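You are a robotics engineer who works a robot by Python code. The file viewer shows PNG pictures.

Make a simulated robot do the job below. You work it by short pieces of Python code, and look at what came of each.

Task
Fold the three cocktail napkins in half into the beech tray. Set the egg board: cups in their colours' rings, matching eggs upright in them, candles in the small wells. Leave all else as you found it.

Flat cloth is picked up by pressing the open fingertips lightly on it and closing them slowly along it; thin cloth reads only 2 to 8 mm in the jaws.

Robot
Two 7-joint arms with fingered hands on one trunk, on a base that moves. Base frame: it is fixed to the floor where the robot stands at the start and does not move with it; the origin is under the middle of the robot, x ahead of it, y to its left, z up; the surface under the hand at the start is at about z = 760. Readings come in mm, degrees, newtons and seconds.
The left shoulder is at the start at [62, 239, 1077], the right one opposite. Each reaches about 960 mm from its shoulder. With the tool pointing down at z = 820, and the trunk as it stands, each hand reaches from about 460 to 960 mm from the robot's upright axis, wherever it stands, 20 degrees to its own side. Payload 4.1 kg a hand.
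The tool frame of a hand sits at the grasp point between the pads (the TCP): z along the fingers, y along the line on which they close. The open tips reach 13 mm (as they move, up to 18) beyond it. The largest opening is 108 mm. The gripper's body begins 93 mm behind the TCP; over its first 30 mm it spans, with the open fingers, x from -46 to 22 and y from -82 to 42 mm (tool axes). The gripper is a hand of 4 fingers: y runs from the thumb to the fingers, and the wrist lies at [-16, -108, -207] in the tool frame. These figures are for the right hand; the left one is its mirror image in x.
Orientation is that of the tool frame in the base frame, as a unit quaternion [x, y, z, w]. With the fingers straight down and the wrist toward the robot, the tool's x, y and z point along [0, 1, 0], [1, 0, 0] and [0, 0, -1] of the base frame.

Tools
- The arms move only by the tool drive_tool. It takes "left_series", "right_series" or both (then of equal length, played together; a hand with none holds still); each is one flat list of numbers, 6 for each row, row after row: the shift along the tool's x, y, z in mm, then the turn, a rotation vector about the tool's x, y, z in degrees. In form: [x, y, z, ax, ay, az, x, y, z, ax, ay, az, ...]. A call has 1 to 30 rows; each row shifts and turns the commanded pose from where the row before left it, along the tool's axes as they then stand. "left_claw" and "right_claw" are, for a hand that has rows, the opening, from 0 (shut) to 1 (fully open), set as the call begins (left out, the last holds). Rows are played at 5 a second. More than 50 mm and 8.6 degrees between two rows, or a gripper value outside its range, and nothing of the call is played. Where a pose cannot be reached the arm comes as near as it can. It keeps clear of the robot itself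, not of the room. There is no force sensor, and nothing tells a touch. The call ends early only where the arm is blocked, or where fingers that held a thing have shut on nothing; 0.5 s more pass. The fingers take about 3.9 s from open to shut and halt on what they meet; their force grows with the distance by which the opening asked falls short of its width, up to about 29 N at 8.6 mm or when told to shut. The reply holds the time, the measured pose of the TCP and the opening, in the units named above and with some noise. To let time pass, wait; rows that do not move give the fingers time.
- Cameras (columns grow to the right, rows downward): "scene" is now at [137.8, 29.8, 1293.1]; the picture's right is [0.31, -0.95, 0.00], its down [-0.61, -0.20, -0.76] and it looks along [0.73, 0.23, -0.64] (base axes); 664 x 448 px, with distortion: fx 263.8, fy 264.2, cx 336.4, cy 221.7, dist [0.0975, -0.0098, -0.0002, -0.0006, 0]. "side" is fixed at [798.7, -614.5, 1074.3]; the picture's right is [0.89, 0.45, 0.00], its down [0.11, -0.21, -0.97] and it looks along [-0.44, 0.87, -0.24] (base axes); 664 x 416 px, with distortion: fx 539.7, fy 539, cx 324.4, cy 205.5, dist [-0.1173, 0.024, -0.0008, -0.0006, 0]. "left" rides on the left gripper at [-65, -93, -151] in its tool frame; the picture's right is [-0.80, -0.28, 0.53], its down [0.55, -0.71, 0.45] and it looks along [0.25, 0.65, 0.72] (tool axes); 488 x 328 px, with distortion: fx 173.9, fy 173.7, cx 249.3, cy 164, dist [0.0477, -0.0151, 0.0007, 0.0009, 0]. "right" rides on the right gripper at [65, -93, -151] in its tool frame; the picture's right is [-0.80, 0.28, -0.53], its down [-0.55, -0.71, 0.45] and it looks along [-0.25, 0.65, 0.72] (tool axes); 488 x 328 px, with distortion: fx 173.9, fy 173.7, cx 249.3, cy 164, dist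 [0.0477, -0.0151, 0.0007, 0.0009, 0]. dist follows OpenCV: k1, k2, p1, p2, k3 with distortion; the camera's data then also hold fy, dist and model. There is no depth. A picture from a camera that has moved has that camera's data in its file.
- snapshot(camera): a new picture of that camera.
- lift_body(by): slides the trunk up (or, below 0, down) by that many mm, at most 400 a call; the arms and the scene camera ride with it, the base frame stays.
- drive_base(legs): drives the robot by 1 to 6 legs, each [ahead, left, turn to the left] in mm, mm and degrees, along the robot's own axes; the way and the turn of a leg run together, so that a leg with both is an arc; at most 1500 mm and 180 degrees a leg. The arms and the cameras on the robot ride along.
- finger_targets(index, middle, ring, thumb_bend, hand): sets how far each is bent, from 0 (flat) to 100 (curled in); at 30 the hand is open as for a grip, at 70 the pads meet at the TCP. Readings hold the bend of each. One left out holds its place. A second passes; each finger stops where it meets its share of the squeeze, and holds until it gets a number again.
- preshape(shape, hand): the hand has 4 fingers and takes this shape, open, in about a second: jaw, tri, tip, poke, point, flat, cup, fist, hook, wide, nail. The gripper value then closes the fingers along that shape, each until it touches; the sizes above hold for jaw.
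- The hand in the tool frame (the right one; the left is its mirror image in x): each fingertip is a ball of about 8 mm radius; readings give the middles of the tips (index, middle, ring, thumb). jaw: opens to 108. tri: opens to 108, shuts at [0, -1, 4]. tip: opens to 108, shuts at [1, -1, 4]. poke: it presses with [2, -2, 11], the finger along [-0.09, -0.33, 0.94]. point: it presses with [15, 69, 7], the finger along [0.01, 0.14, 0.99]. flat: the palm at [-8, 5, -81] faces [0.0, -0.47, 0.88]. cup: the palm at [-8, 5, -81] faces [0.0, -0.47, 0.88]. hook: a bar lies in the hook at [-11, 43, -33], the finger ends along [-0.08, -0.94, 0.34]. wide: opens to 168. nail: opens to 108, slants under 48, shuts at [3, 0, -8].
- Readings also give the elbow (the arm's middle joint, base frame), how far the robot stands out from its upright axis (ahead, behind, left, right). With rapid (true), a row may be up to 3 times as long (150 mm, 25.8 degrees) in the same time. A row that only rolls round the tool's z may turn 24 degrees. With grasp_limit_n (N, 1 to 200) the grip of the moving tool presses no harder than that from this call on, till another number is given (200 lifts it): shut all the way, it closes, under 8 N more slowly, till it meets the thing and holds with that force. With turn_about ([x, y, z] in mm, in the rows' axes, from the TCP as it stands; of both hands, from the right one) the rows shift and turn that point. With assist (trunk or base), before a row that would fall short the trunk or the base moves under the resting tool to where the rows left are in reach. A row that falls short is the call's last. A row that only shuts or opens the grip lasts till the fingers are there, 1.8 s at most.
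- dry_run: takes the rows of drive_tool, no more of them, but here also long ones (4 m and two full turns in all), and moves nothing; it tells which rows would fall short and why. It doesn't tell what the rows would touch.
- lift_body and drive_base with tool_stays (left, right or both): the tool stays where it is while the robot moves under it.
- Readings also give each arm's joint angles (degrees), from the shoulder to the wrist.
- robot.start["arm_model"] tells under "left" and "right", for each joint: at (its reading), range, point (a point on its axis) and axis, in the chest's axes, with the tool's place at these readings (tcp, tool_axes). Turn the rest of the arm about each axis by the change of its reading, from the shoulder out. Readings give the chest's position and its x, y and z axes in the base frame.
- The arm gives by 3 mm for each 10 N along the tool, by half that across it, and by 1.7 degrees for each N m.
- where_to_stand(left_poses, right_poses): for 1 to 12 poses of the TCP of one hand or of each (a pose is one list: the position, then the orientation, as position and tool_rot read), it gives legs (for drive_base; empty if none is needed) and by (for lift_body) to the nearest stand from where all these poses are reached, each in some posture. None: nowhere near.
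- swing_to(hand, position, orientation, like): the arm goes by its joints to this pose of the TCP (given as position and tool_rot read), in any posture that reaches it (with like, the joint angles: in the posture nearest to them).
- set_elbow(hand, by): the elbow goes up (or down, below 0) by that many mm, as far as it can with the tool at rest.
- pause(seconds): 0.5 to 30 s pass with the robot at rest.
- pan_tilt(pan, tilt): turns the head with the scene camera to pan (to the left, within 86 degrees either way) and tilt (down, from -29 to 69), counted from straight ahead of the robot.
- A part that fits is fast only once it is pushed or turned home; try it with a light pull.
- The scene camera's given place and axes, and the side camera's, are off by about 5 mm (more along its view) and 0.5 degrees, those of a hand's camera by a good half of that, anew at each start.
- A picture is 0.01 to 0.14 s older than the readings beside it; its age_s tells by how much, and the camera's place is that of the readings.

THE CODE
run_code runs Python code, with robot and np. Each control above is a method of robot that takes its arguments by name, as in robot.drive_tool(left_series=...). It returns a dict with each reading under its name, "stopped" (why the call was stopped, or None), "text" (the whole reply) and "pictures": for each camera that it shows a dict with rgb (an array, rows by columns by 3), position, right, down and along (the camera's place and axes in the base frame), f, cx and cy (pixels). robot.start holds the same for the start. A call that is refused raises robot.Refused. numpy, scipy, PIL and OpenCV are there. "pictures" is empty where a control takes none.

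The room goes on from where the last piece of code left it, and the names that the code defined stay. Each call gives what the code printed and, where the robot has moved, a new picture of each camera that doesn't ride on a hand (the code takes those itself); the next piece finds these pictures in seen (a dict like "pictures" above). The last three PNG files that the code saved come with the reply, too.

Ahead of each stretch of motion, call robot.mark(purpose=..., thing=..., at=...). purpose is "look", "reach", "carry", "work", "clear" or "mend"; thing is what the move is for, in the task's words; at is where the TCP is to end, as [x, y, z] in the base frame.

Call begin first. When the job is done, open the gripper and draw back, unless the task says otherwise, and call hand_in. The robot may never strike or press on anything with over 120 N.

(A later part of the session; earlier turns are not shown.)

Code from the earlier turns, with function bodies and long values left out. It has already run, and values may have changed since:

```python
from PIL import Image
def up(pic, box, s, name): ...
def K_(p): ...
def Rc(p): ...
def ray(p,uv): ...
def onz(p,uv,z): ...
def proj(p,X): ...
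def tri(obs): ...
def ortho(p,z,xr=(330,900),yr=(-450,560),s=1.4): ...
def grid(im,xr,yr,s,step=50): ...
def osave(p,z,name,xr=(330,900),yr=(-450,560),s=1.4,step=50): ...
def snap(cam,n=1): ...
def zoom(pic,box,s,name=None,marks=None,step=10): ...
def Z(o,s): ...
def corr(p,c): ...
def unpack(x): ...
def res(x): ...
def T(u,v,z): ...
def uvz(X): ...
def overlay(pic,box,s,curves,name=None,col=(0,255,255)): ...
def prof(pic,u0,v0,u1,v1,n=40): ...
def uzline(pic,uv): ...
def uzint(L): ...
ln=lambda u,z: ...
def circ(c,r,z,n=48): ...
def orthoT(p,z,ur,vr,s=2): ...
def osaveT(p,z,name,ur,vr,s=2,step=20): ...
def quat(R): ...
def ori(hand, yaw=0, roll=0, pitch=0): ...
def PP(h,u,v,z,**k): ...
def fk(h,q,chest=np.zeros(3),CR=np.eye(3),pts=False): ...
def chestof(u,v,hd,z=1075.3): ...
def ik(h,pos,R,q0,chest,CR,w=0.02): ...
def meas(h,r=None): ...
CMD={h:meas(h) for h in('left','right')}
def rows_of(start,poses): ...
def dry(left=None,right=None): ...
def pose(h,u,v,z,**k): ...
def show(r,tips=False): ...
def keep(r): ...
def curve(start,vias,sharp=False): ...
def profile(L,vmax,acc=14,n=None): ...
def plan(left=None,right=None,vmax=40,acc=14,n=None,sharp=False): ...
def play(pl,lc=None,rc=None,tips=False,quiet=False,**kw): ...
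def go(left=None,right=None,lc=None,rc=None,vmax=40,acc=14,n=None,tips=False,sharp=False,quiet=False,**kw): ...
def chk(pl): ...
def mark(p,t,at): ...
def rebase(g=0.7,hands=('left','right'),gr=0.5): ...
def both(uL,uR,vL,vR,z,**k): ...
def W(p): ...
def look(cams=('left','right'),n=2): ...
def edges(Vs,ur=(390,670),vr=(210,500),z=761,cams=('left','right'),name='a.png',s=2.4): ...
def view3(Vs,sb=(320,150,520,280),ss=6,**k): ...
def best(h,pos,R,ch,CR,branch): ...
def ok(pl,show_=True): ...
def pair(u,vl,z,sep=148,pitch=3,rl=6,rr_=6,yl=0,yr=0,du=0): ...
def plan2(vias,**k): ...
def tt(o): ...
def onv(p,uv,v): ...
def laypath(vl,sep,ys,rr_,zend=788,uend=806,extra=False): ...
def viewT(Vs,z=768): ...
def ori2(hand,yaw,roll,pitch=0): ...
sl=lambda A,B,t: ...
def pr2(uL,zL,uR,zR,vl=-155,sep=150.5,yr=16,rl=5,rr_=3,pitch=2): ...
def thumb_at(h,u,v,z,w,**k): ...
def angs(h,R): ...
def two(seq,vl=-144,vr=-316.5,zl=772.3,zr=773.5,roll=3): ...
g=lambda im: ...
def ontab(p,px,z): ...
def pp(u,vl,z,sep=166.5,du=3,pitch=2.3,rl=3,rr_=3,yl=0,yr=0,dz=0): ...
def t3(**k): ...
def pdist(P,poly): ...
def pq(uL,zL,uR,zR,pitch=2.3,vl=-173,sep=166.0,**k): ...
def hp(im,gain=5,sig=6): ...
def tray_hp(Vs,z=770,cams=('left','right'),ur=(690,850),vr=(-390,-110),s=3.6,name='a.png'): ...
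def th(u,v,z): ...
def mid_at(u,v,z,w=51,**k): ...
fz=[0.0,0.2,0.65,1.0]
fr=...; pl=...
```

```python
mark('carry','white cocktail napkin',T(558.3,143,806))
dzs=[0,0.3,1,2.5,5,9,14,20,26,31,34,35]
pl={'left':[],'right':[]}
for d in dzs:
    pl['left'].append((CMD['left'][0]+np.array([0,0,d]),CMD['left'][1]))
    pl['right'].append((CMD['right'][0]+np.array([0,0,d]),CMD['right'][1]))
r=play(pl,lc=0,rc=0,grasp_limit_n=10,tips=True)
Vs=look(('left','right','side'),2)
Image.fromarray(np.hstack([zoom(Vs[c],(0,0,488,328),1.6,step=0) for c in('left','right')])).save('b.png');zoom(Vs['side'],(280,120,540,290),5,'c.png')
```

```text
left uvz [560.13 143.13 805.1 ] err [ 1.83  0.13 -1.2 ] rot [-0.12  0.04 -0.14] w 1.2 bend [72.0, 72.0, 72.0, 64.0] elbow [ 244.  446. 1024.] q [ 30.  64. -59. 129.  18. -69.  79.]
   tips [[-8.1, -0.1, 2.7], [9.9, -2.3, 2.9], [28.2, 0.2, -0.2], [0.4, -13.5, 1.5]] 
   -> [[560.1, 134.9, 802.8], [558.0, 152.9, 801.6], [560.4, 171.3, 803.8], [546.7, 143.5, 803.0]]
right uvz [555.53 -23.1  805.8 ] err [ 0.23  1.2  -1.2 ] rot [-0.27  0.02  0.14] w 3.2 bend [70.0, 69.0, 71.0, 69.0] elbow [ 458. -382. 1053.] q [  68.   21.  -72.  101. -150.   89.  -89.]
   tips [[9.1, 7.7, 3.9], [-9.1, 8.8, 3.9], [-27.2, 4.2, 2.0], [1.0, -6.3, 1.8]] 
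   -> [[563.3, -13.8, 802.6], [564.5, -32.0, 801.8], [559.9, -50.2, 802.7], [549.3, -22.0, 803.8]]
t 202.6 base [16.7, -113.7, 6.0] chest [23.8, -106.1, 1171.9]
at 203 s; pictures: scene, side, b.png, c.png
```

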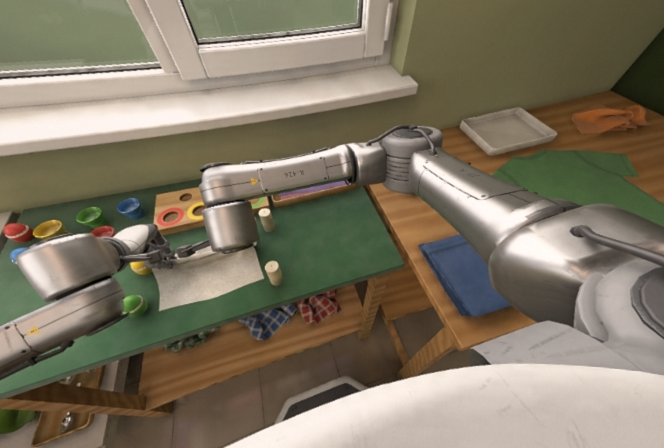

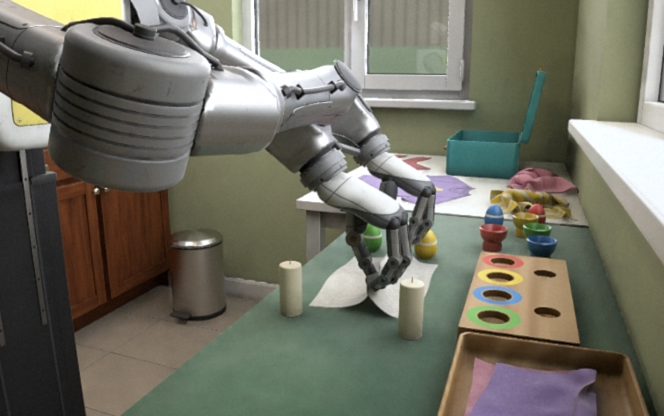

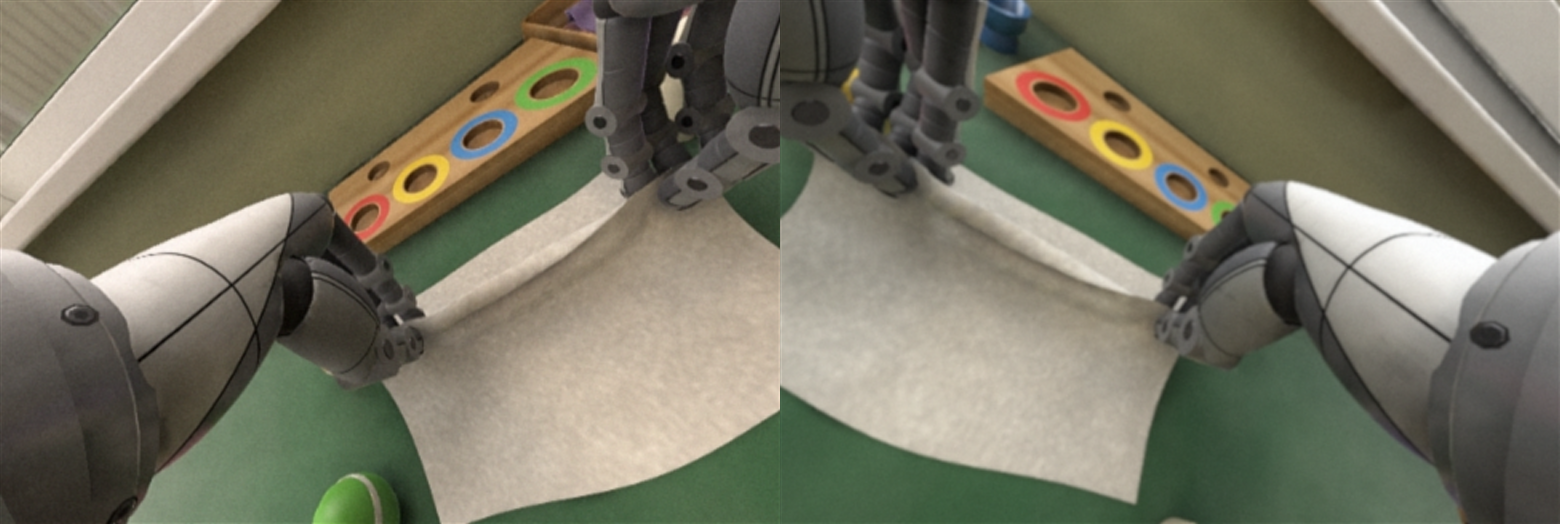

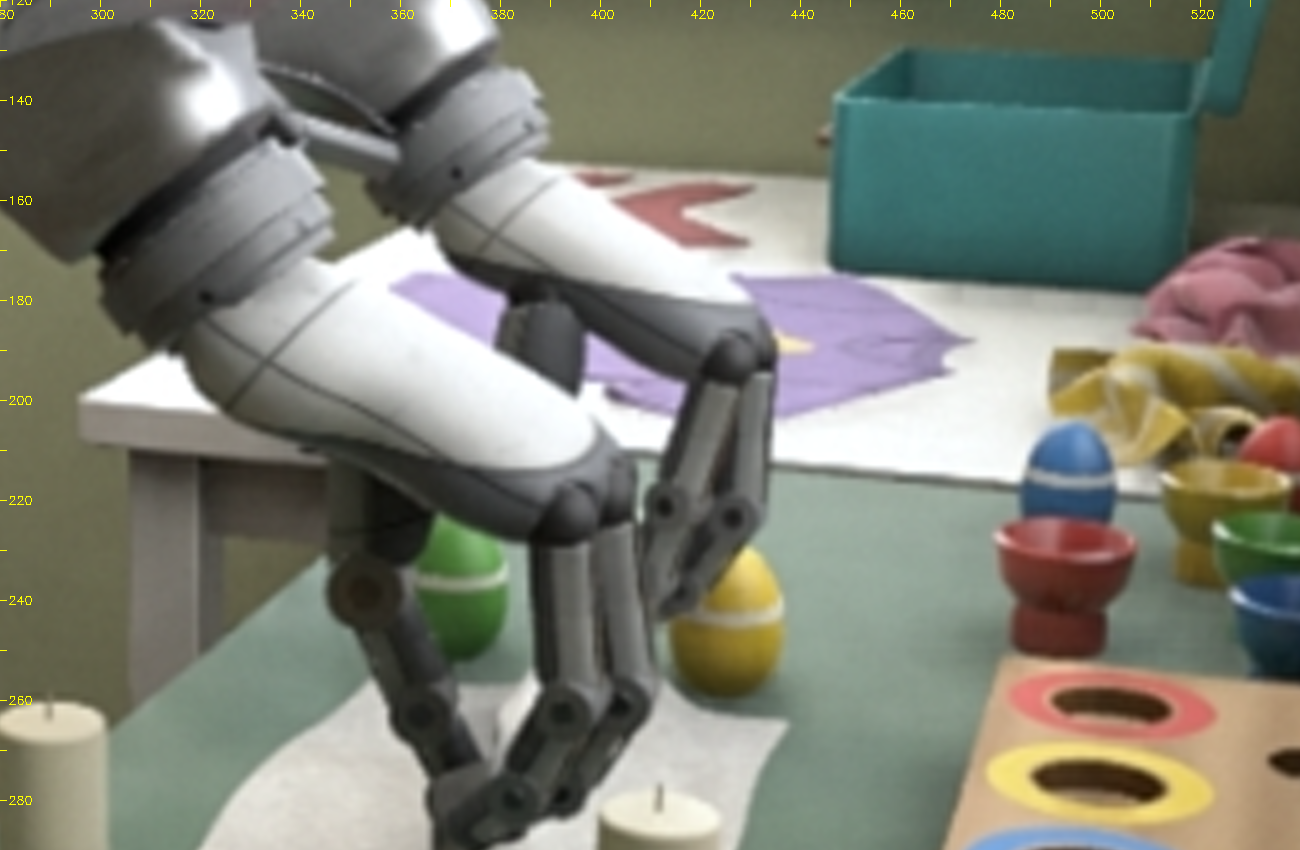

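```python
zoom(Vs['side'],(290,240,460,340),8,'c.png')
Image.fromarray(np.hstack([zoom(Vs['left'],(210,80,488,260),3,step=0),zoom(Vs['right'],(0,80,278,260),3,step=0)])).save('b.png')
```

```text
at 203 s; pictures: c.png, b.png
```

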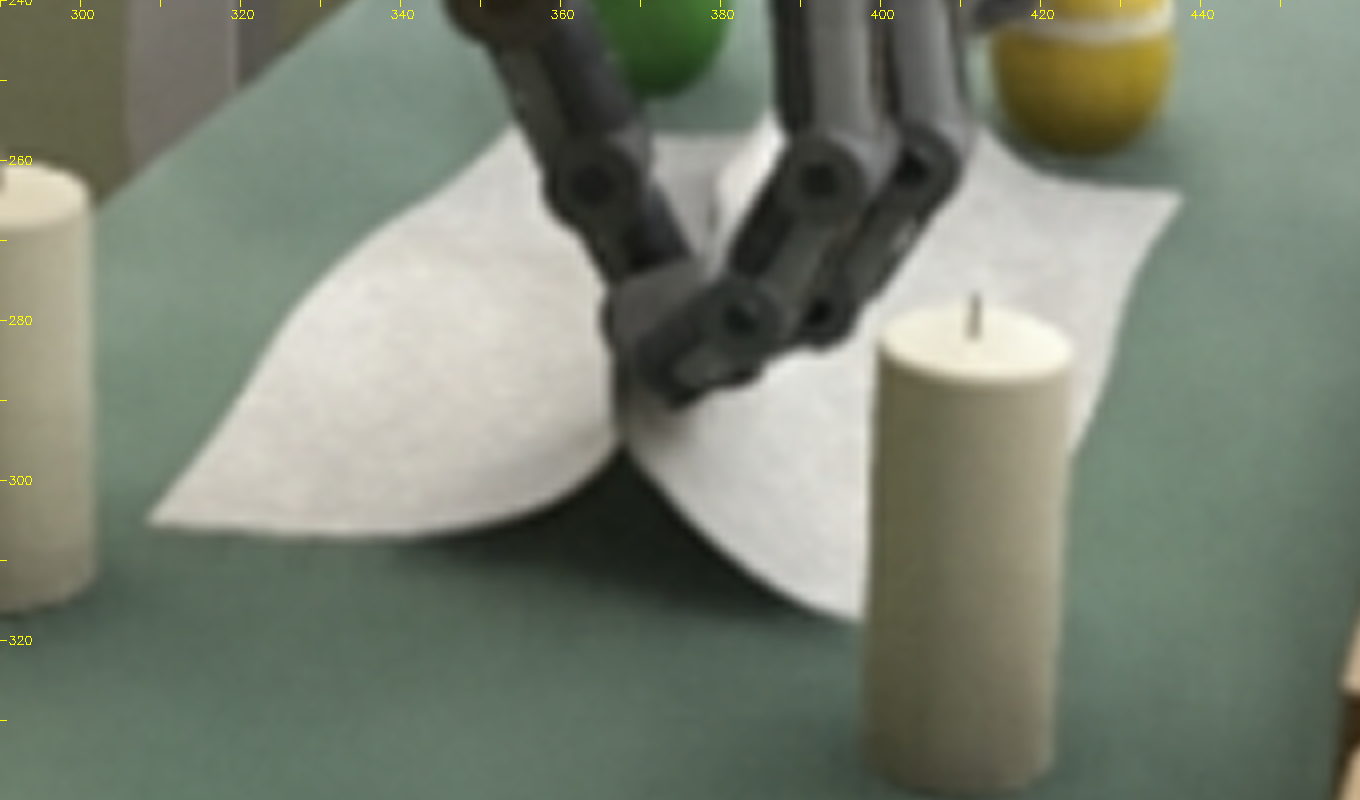

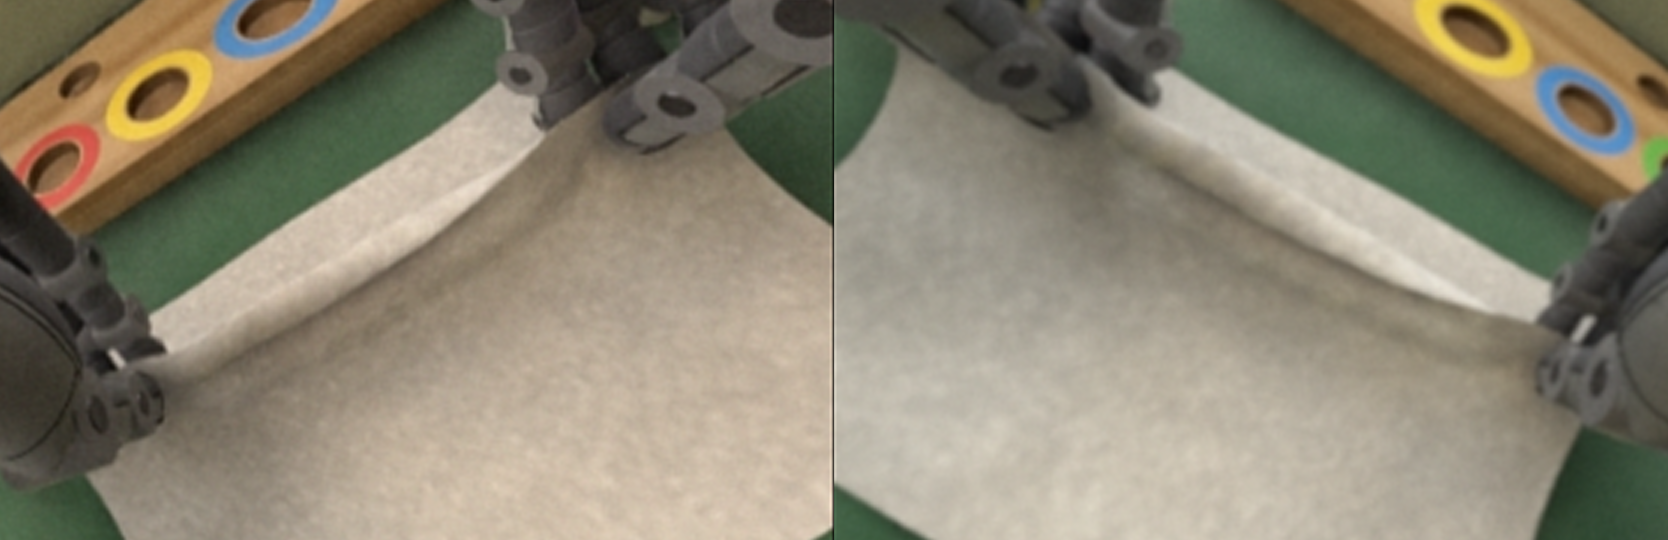

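```python
k_=dict(sep=166)
lift=[pp(559,141,850,**k_),pp(565,130,897,**k_),pp(580,100,942,**k_),pp(602,52,966,**k_),pp(625,-30,971,**k_),pp(635,-120,968,**k_),pp(640,-170,945,**k_),pp(642,-173,900,**k_)]
pl=plan2(lift,vmax=26,acc=6)
print(len(pl['left']),ok(pl))
if ok(pl):
    mark('carry','white cocktail napkin',T(642,-173,900))
    r=play(pl,lc=0,rc=0,tips=True)
    Vs=look(('left','right','side','scene'),2)
    Image.fromarray(np.hstack([zoom(Vs[c],(0,0,488,328),1.6,step=0) for c in('left','right')])).save('b.png');zoom(Vs['side'],(300,150,560,416),4,'c.png')
```

```text
23 True
left uvz [ 643.47 -172.71  900.1 ] err [1.47 0.29 0.1 ] rot [ 0.04 -0.06 -0.06] w 0.0 bend [71.0, 72.0, 72.0, 65.0] elbow [ 452.  184. 1046.] q [ 66.  24. -70. 107.  30. -92.  90.]
   tips [[-8.3, -1.1, 3.6], [9.9, -2.3, 2.9], [28.2, 0.2, -0.2], [0.4, -13.5, 1.5]] 
   -> [[642.5, -181.2, 896.9], [641.3, -163.0, 896.6], [643.7, -144.5, 898.9], [630.0, -172.4, 898.0]]
right uvz [ 645.98 -337.27  899.1 ] err [ 0.98  1.73 -0.9 ] rot [-0.2   0.04  0.14] w 3.2 bend [70.0, 70.0, 71.0, 69.0] elbow [ 343. -638. 1143.] q [  60.   66.  -58.  107. -128.   65. -120.]
   tips [[8.8, 6.6, 4.3], [-9.9, 8.4, 4.3], [-26.6, 3.4, 1.0], [1.0, -6.3, 1.8]] 
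   -> [[652.7, -328.3, 895.5], [654.6, -346.9, 894.7], [649.5, -363.8, 896.9], [639.8, -336.2, 897.1]]
t 208.7 base [16.7, -113.7, 6.0] chest [25.0, -109.2, 1171.6]
at 209 s; pictures: scene, side, b.png, c.png
```

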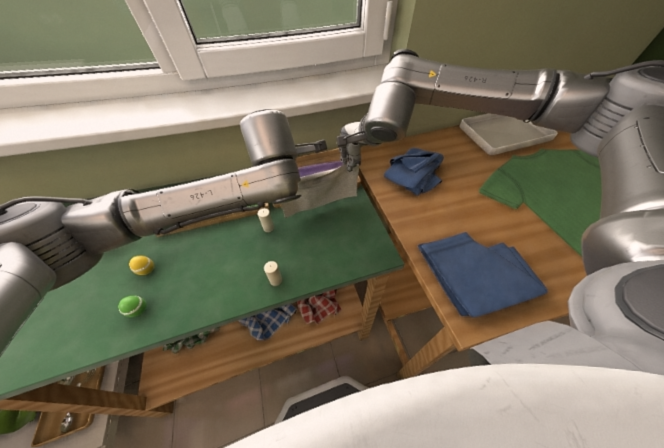

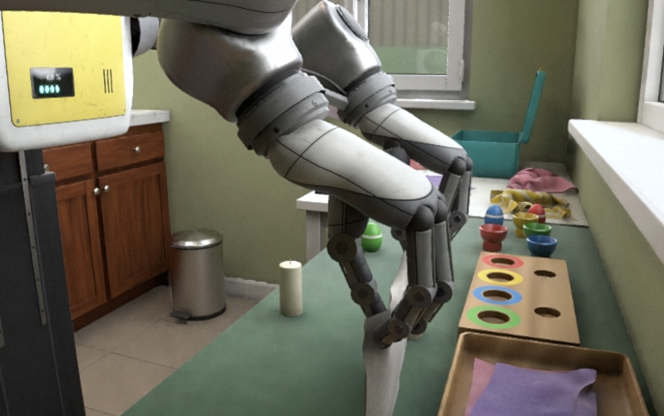

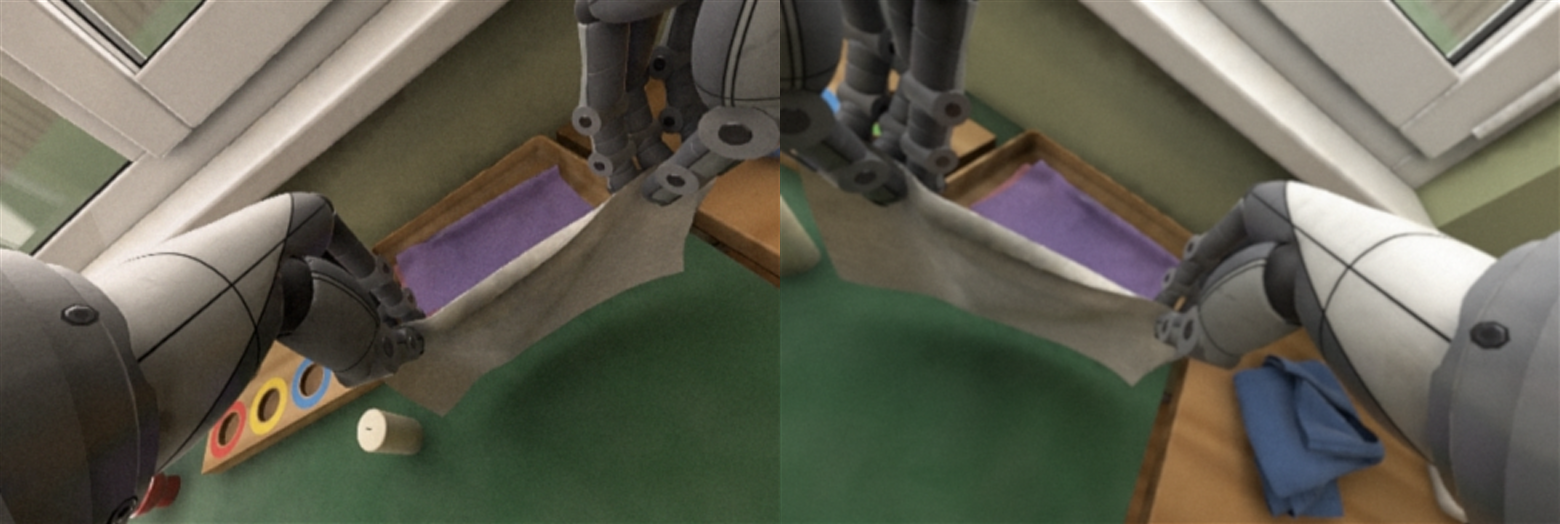

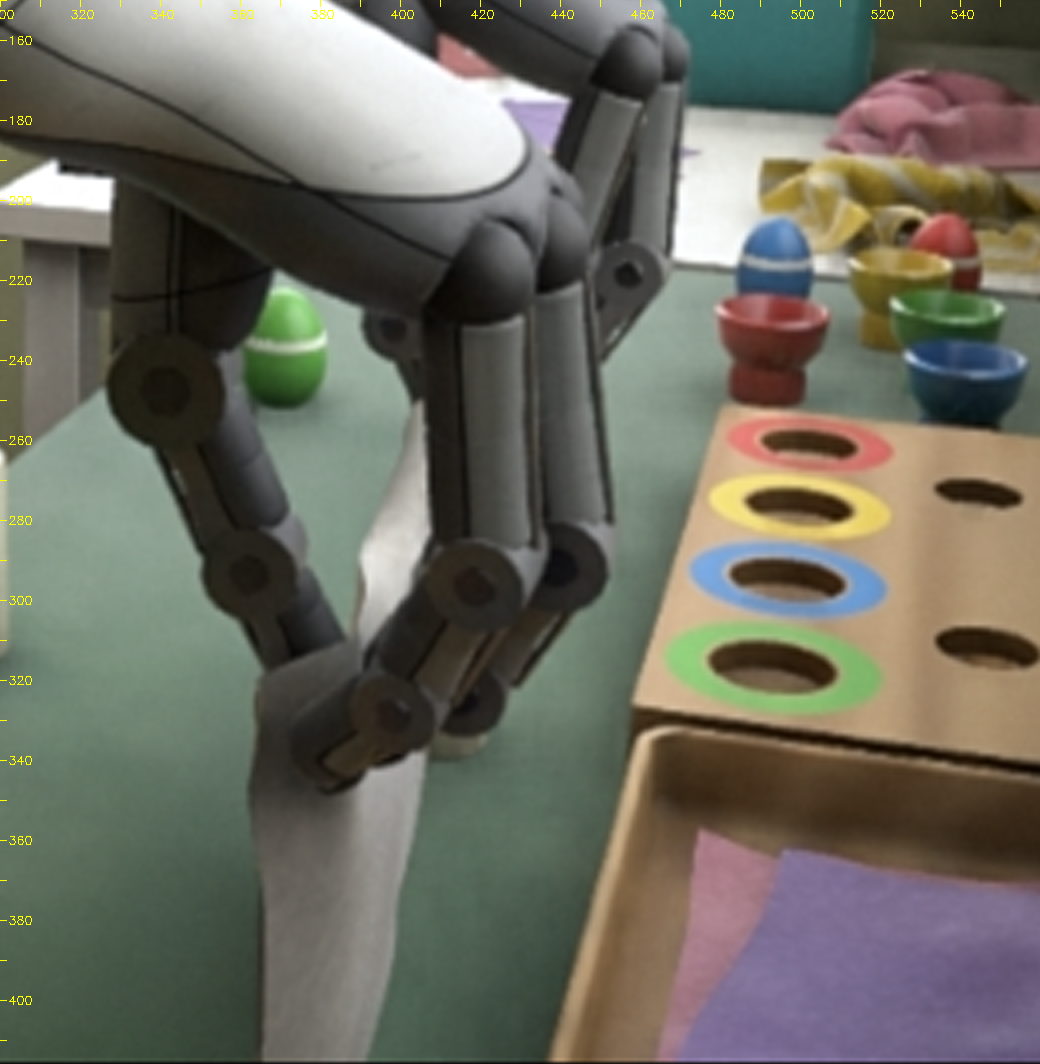

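```python
C={c:W(Vs[c]) for c in Vs}
print(t3(left=(443/1.6,415/1.6),right=((843-781)/1.6,277/1.6)))
print(t3(left=(684/1.6,270/1.6),right=((1133-781)/1.6,386/1.6)))
def gz(pic,box,s):
    return g(zoom(pic,box,s))
Image.fromarray(np.hstack([gz(Vs['left'],(225,90,465,280),3.6),gz(Vs['right'],(0,80,260,270),3.6)])).save('b.png')
zoom(Vs['scene'],(260,140,380,230),10,'a.png')
zoom(Vs['side'],(340,290,440,416),8,'c.png')
```

```text
(array([ 608.4, -141.3,  800.1]), [[-0.2, -0.4], [-0.4, 0.4]])
(array([ 632.8, -359.7,  783.4]), [[0.1, 0.1], [0.0, -0.1]])
at 209 s; pictures: b.png, a.png, c.png
```

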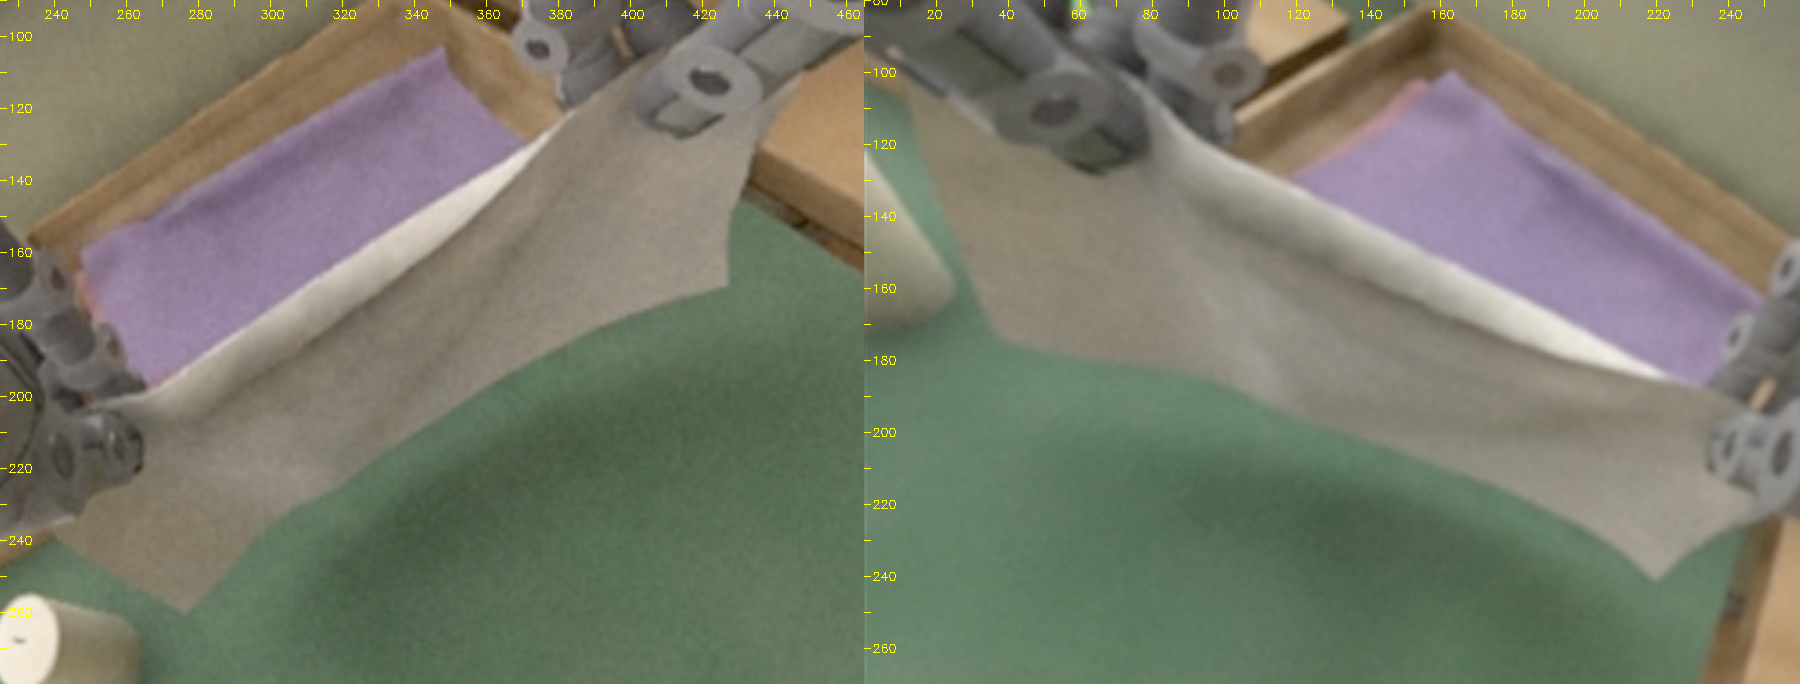

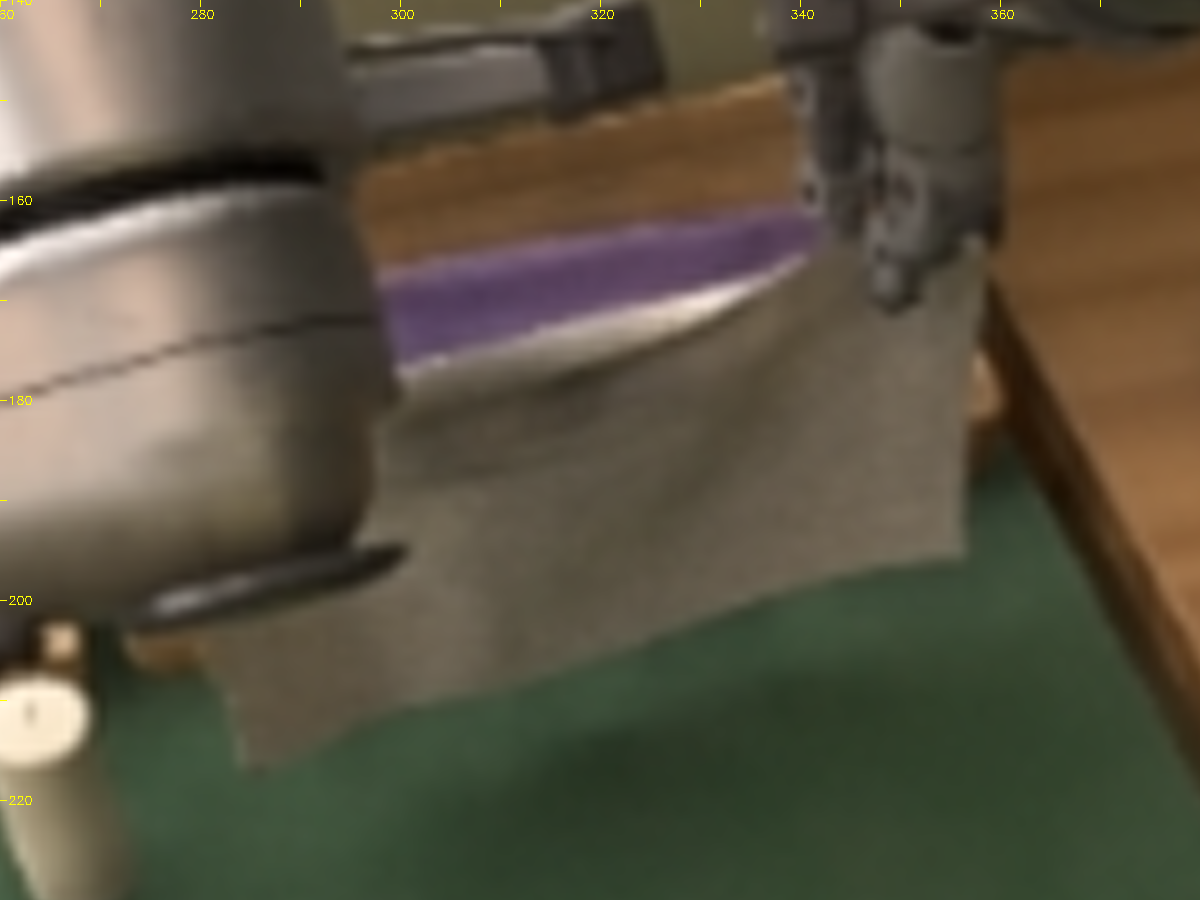

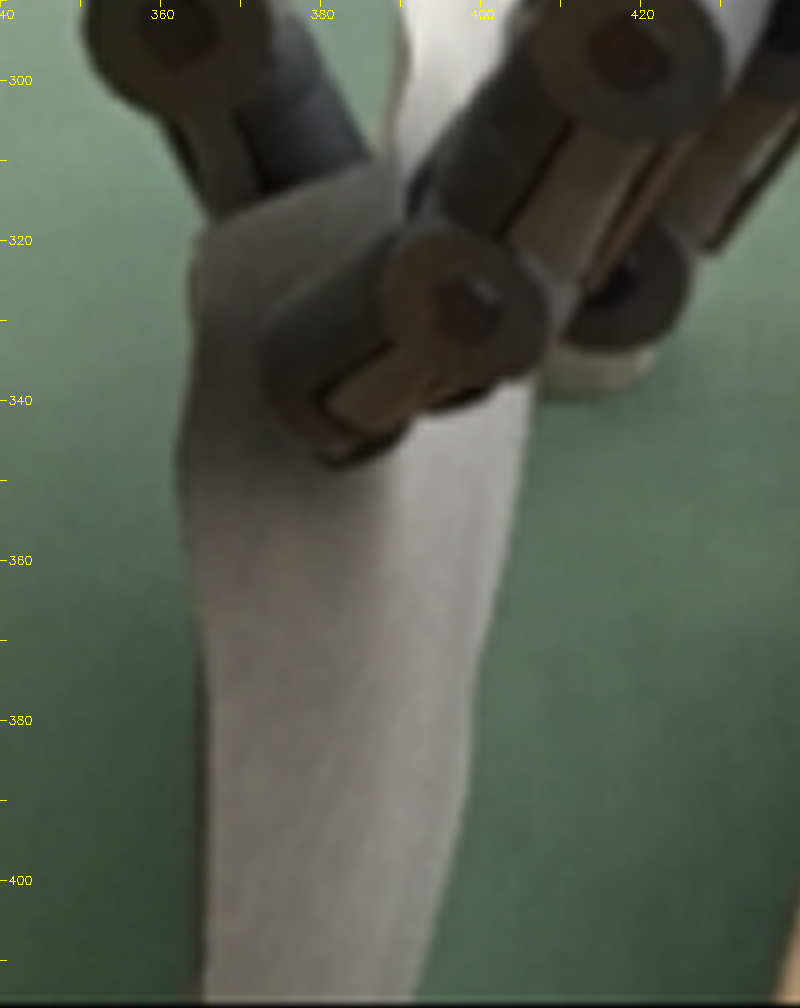

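```python
path=[pq(646,882,649,882),pq(662,866,665,866),pq(697,855,700,855),pq(738,845,741,845),pq(772,828,776,828),pq(795,808,800,808)]
pl=plan2(path,vmax=14,acc=4)
print(len(pl['left']),ok(pl))
if ok(pl):
    mark('carry','white cocktail napkin',T(795,-173,808))
    r=play(pl,lc=0,rc=0,tips=True)
    Vs=look(('left','right','side','scene'),3)
    viewT(Vs,z=775)
```

```text
17 True
left uvz [ 796.57 -173.11  808.1 ] err [ 1.57 -0.11  0.1 ] rot [ 0.04 -0.06 -0.06] w 0.0 bend [71.0, 72.0, 72.0, 65.0] elbow [ 453.  113. 1040.] q [ 68.  14. -73.  64.  32. -63.  77.]
   tips [[-8.3, -1.1, 3.6], [9.9, -2.3, 2.9], [28.2, 0.2, -0.2], [-0.1, -14.3, 2.6]] 
   -> [[795.6, -181.6, 804.9], [794.4, -163.4, 804.6], [796.8, -144.9, 806.9], [782.4, -173.4, 804.9]]
right uvz [ 800.84 -337.16  807.5 ] err [ 0.84  1.84 -0.5 ] rot [-0.29 -0.04  0.22] w 3.2 bend [70.0, 70.0, 71.0, 69.0] elbow [ 409. -546. 1082.] q [  61.   46.  -60.   66. -125.   49. -141.]
   tips [[8.8, 6.6, 4.3], [-9.9, 8.4, 4.3], [-26.6, 3.4, 1.0], [1.0, -6.3, 1.8]] 
   -> [[807.6, -328.2, 803.9], [809.4, -346.8, 803.1], [804.4, -363.7, 805.4], [794.6, -336.1, 805.5]]
t 212.8 base [16.7, -113.7, 6.0] chest [25.9, -109.2, 1172.0]
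at 213 s; pictures: scene, side, b.png, c.png, a.png
```

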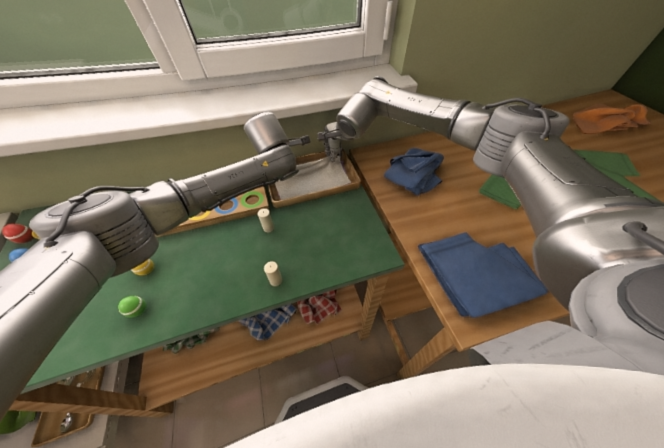

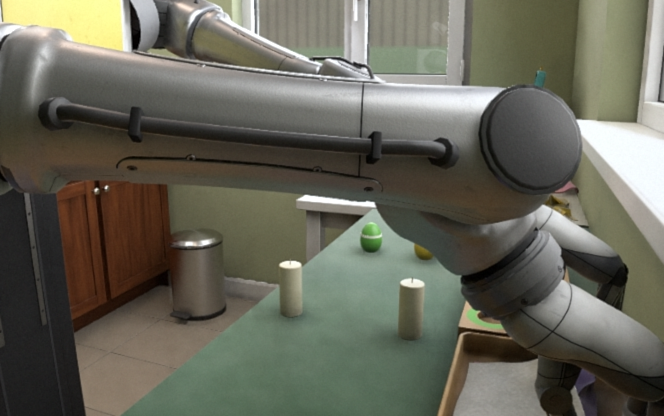

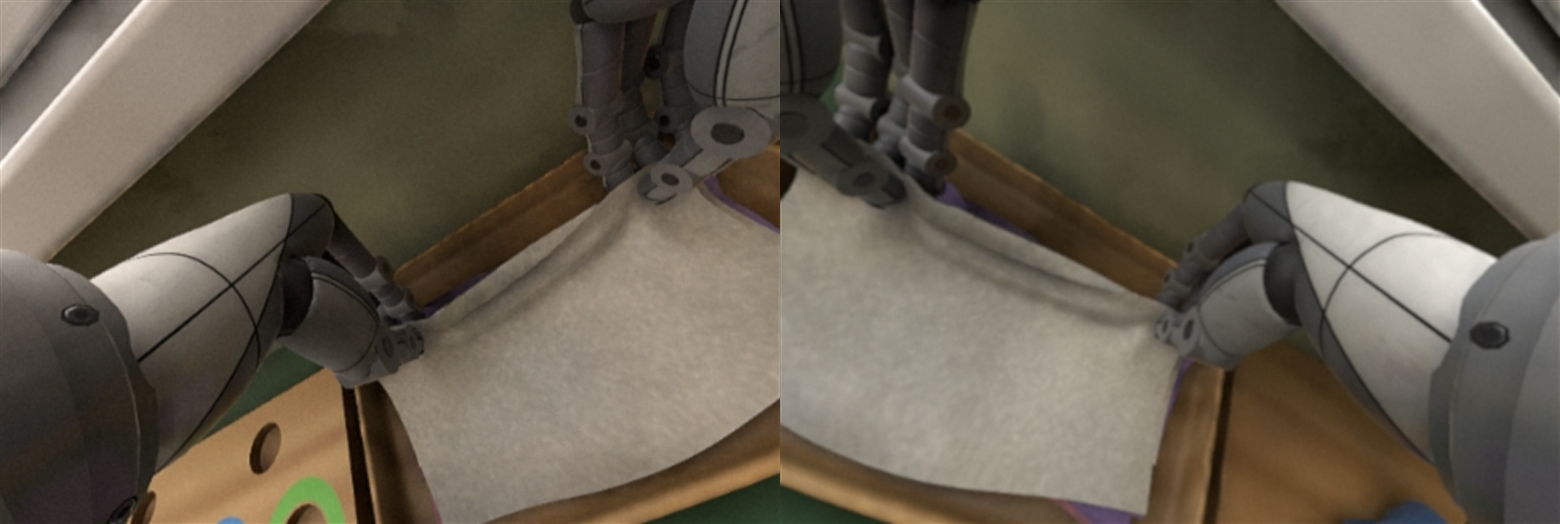

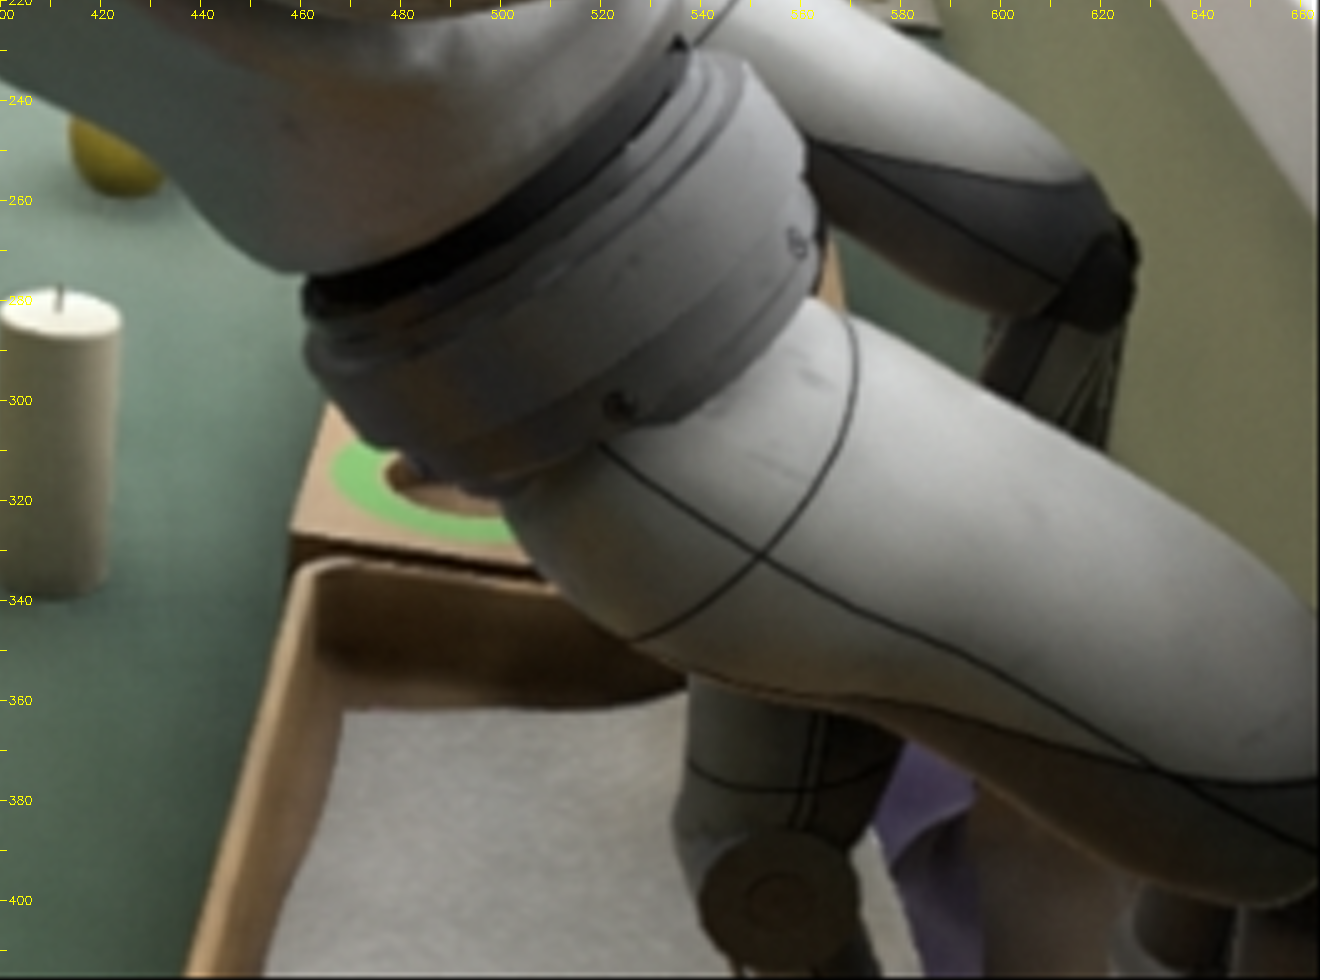

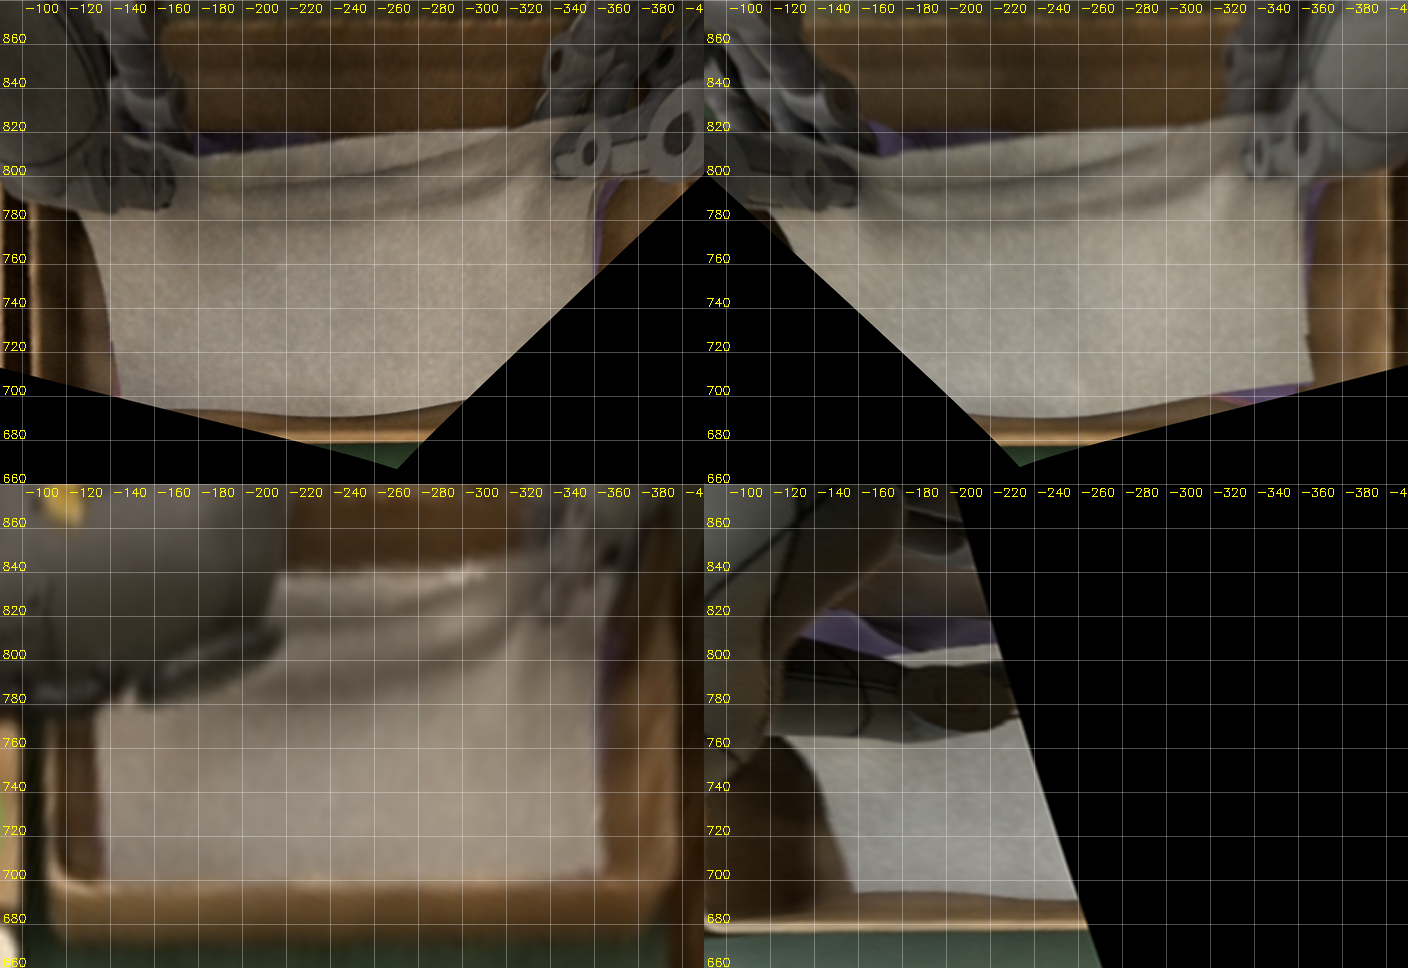

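```python
tray_hp(Vs,z=775,ur=(680,840),vr=(-390,-110))
Image.fromarray(np.hstack([gz(Vs['left'],(215,200,315,328),7),gz(Vs['right'],(175,200,275,328),7)])).save('b.png')
```

```text
at 213 s; pictures: a.png, b.png
```

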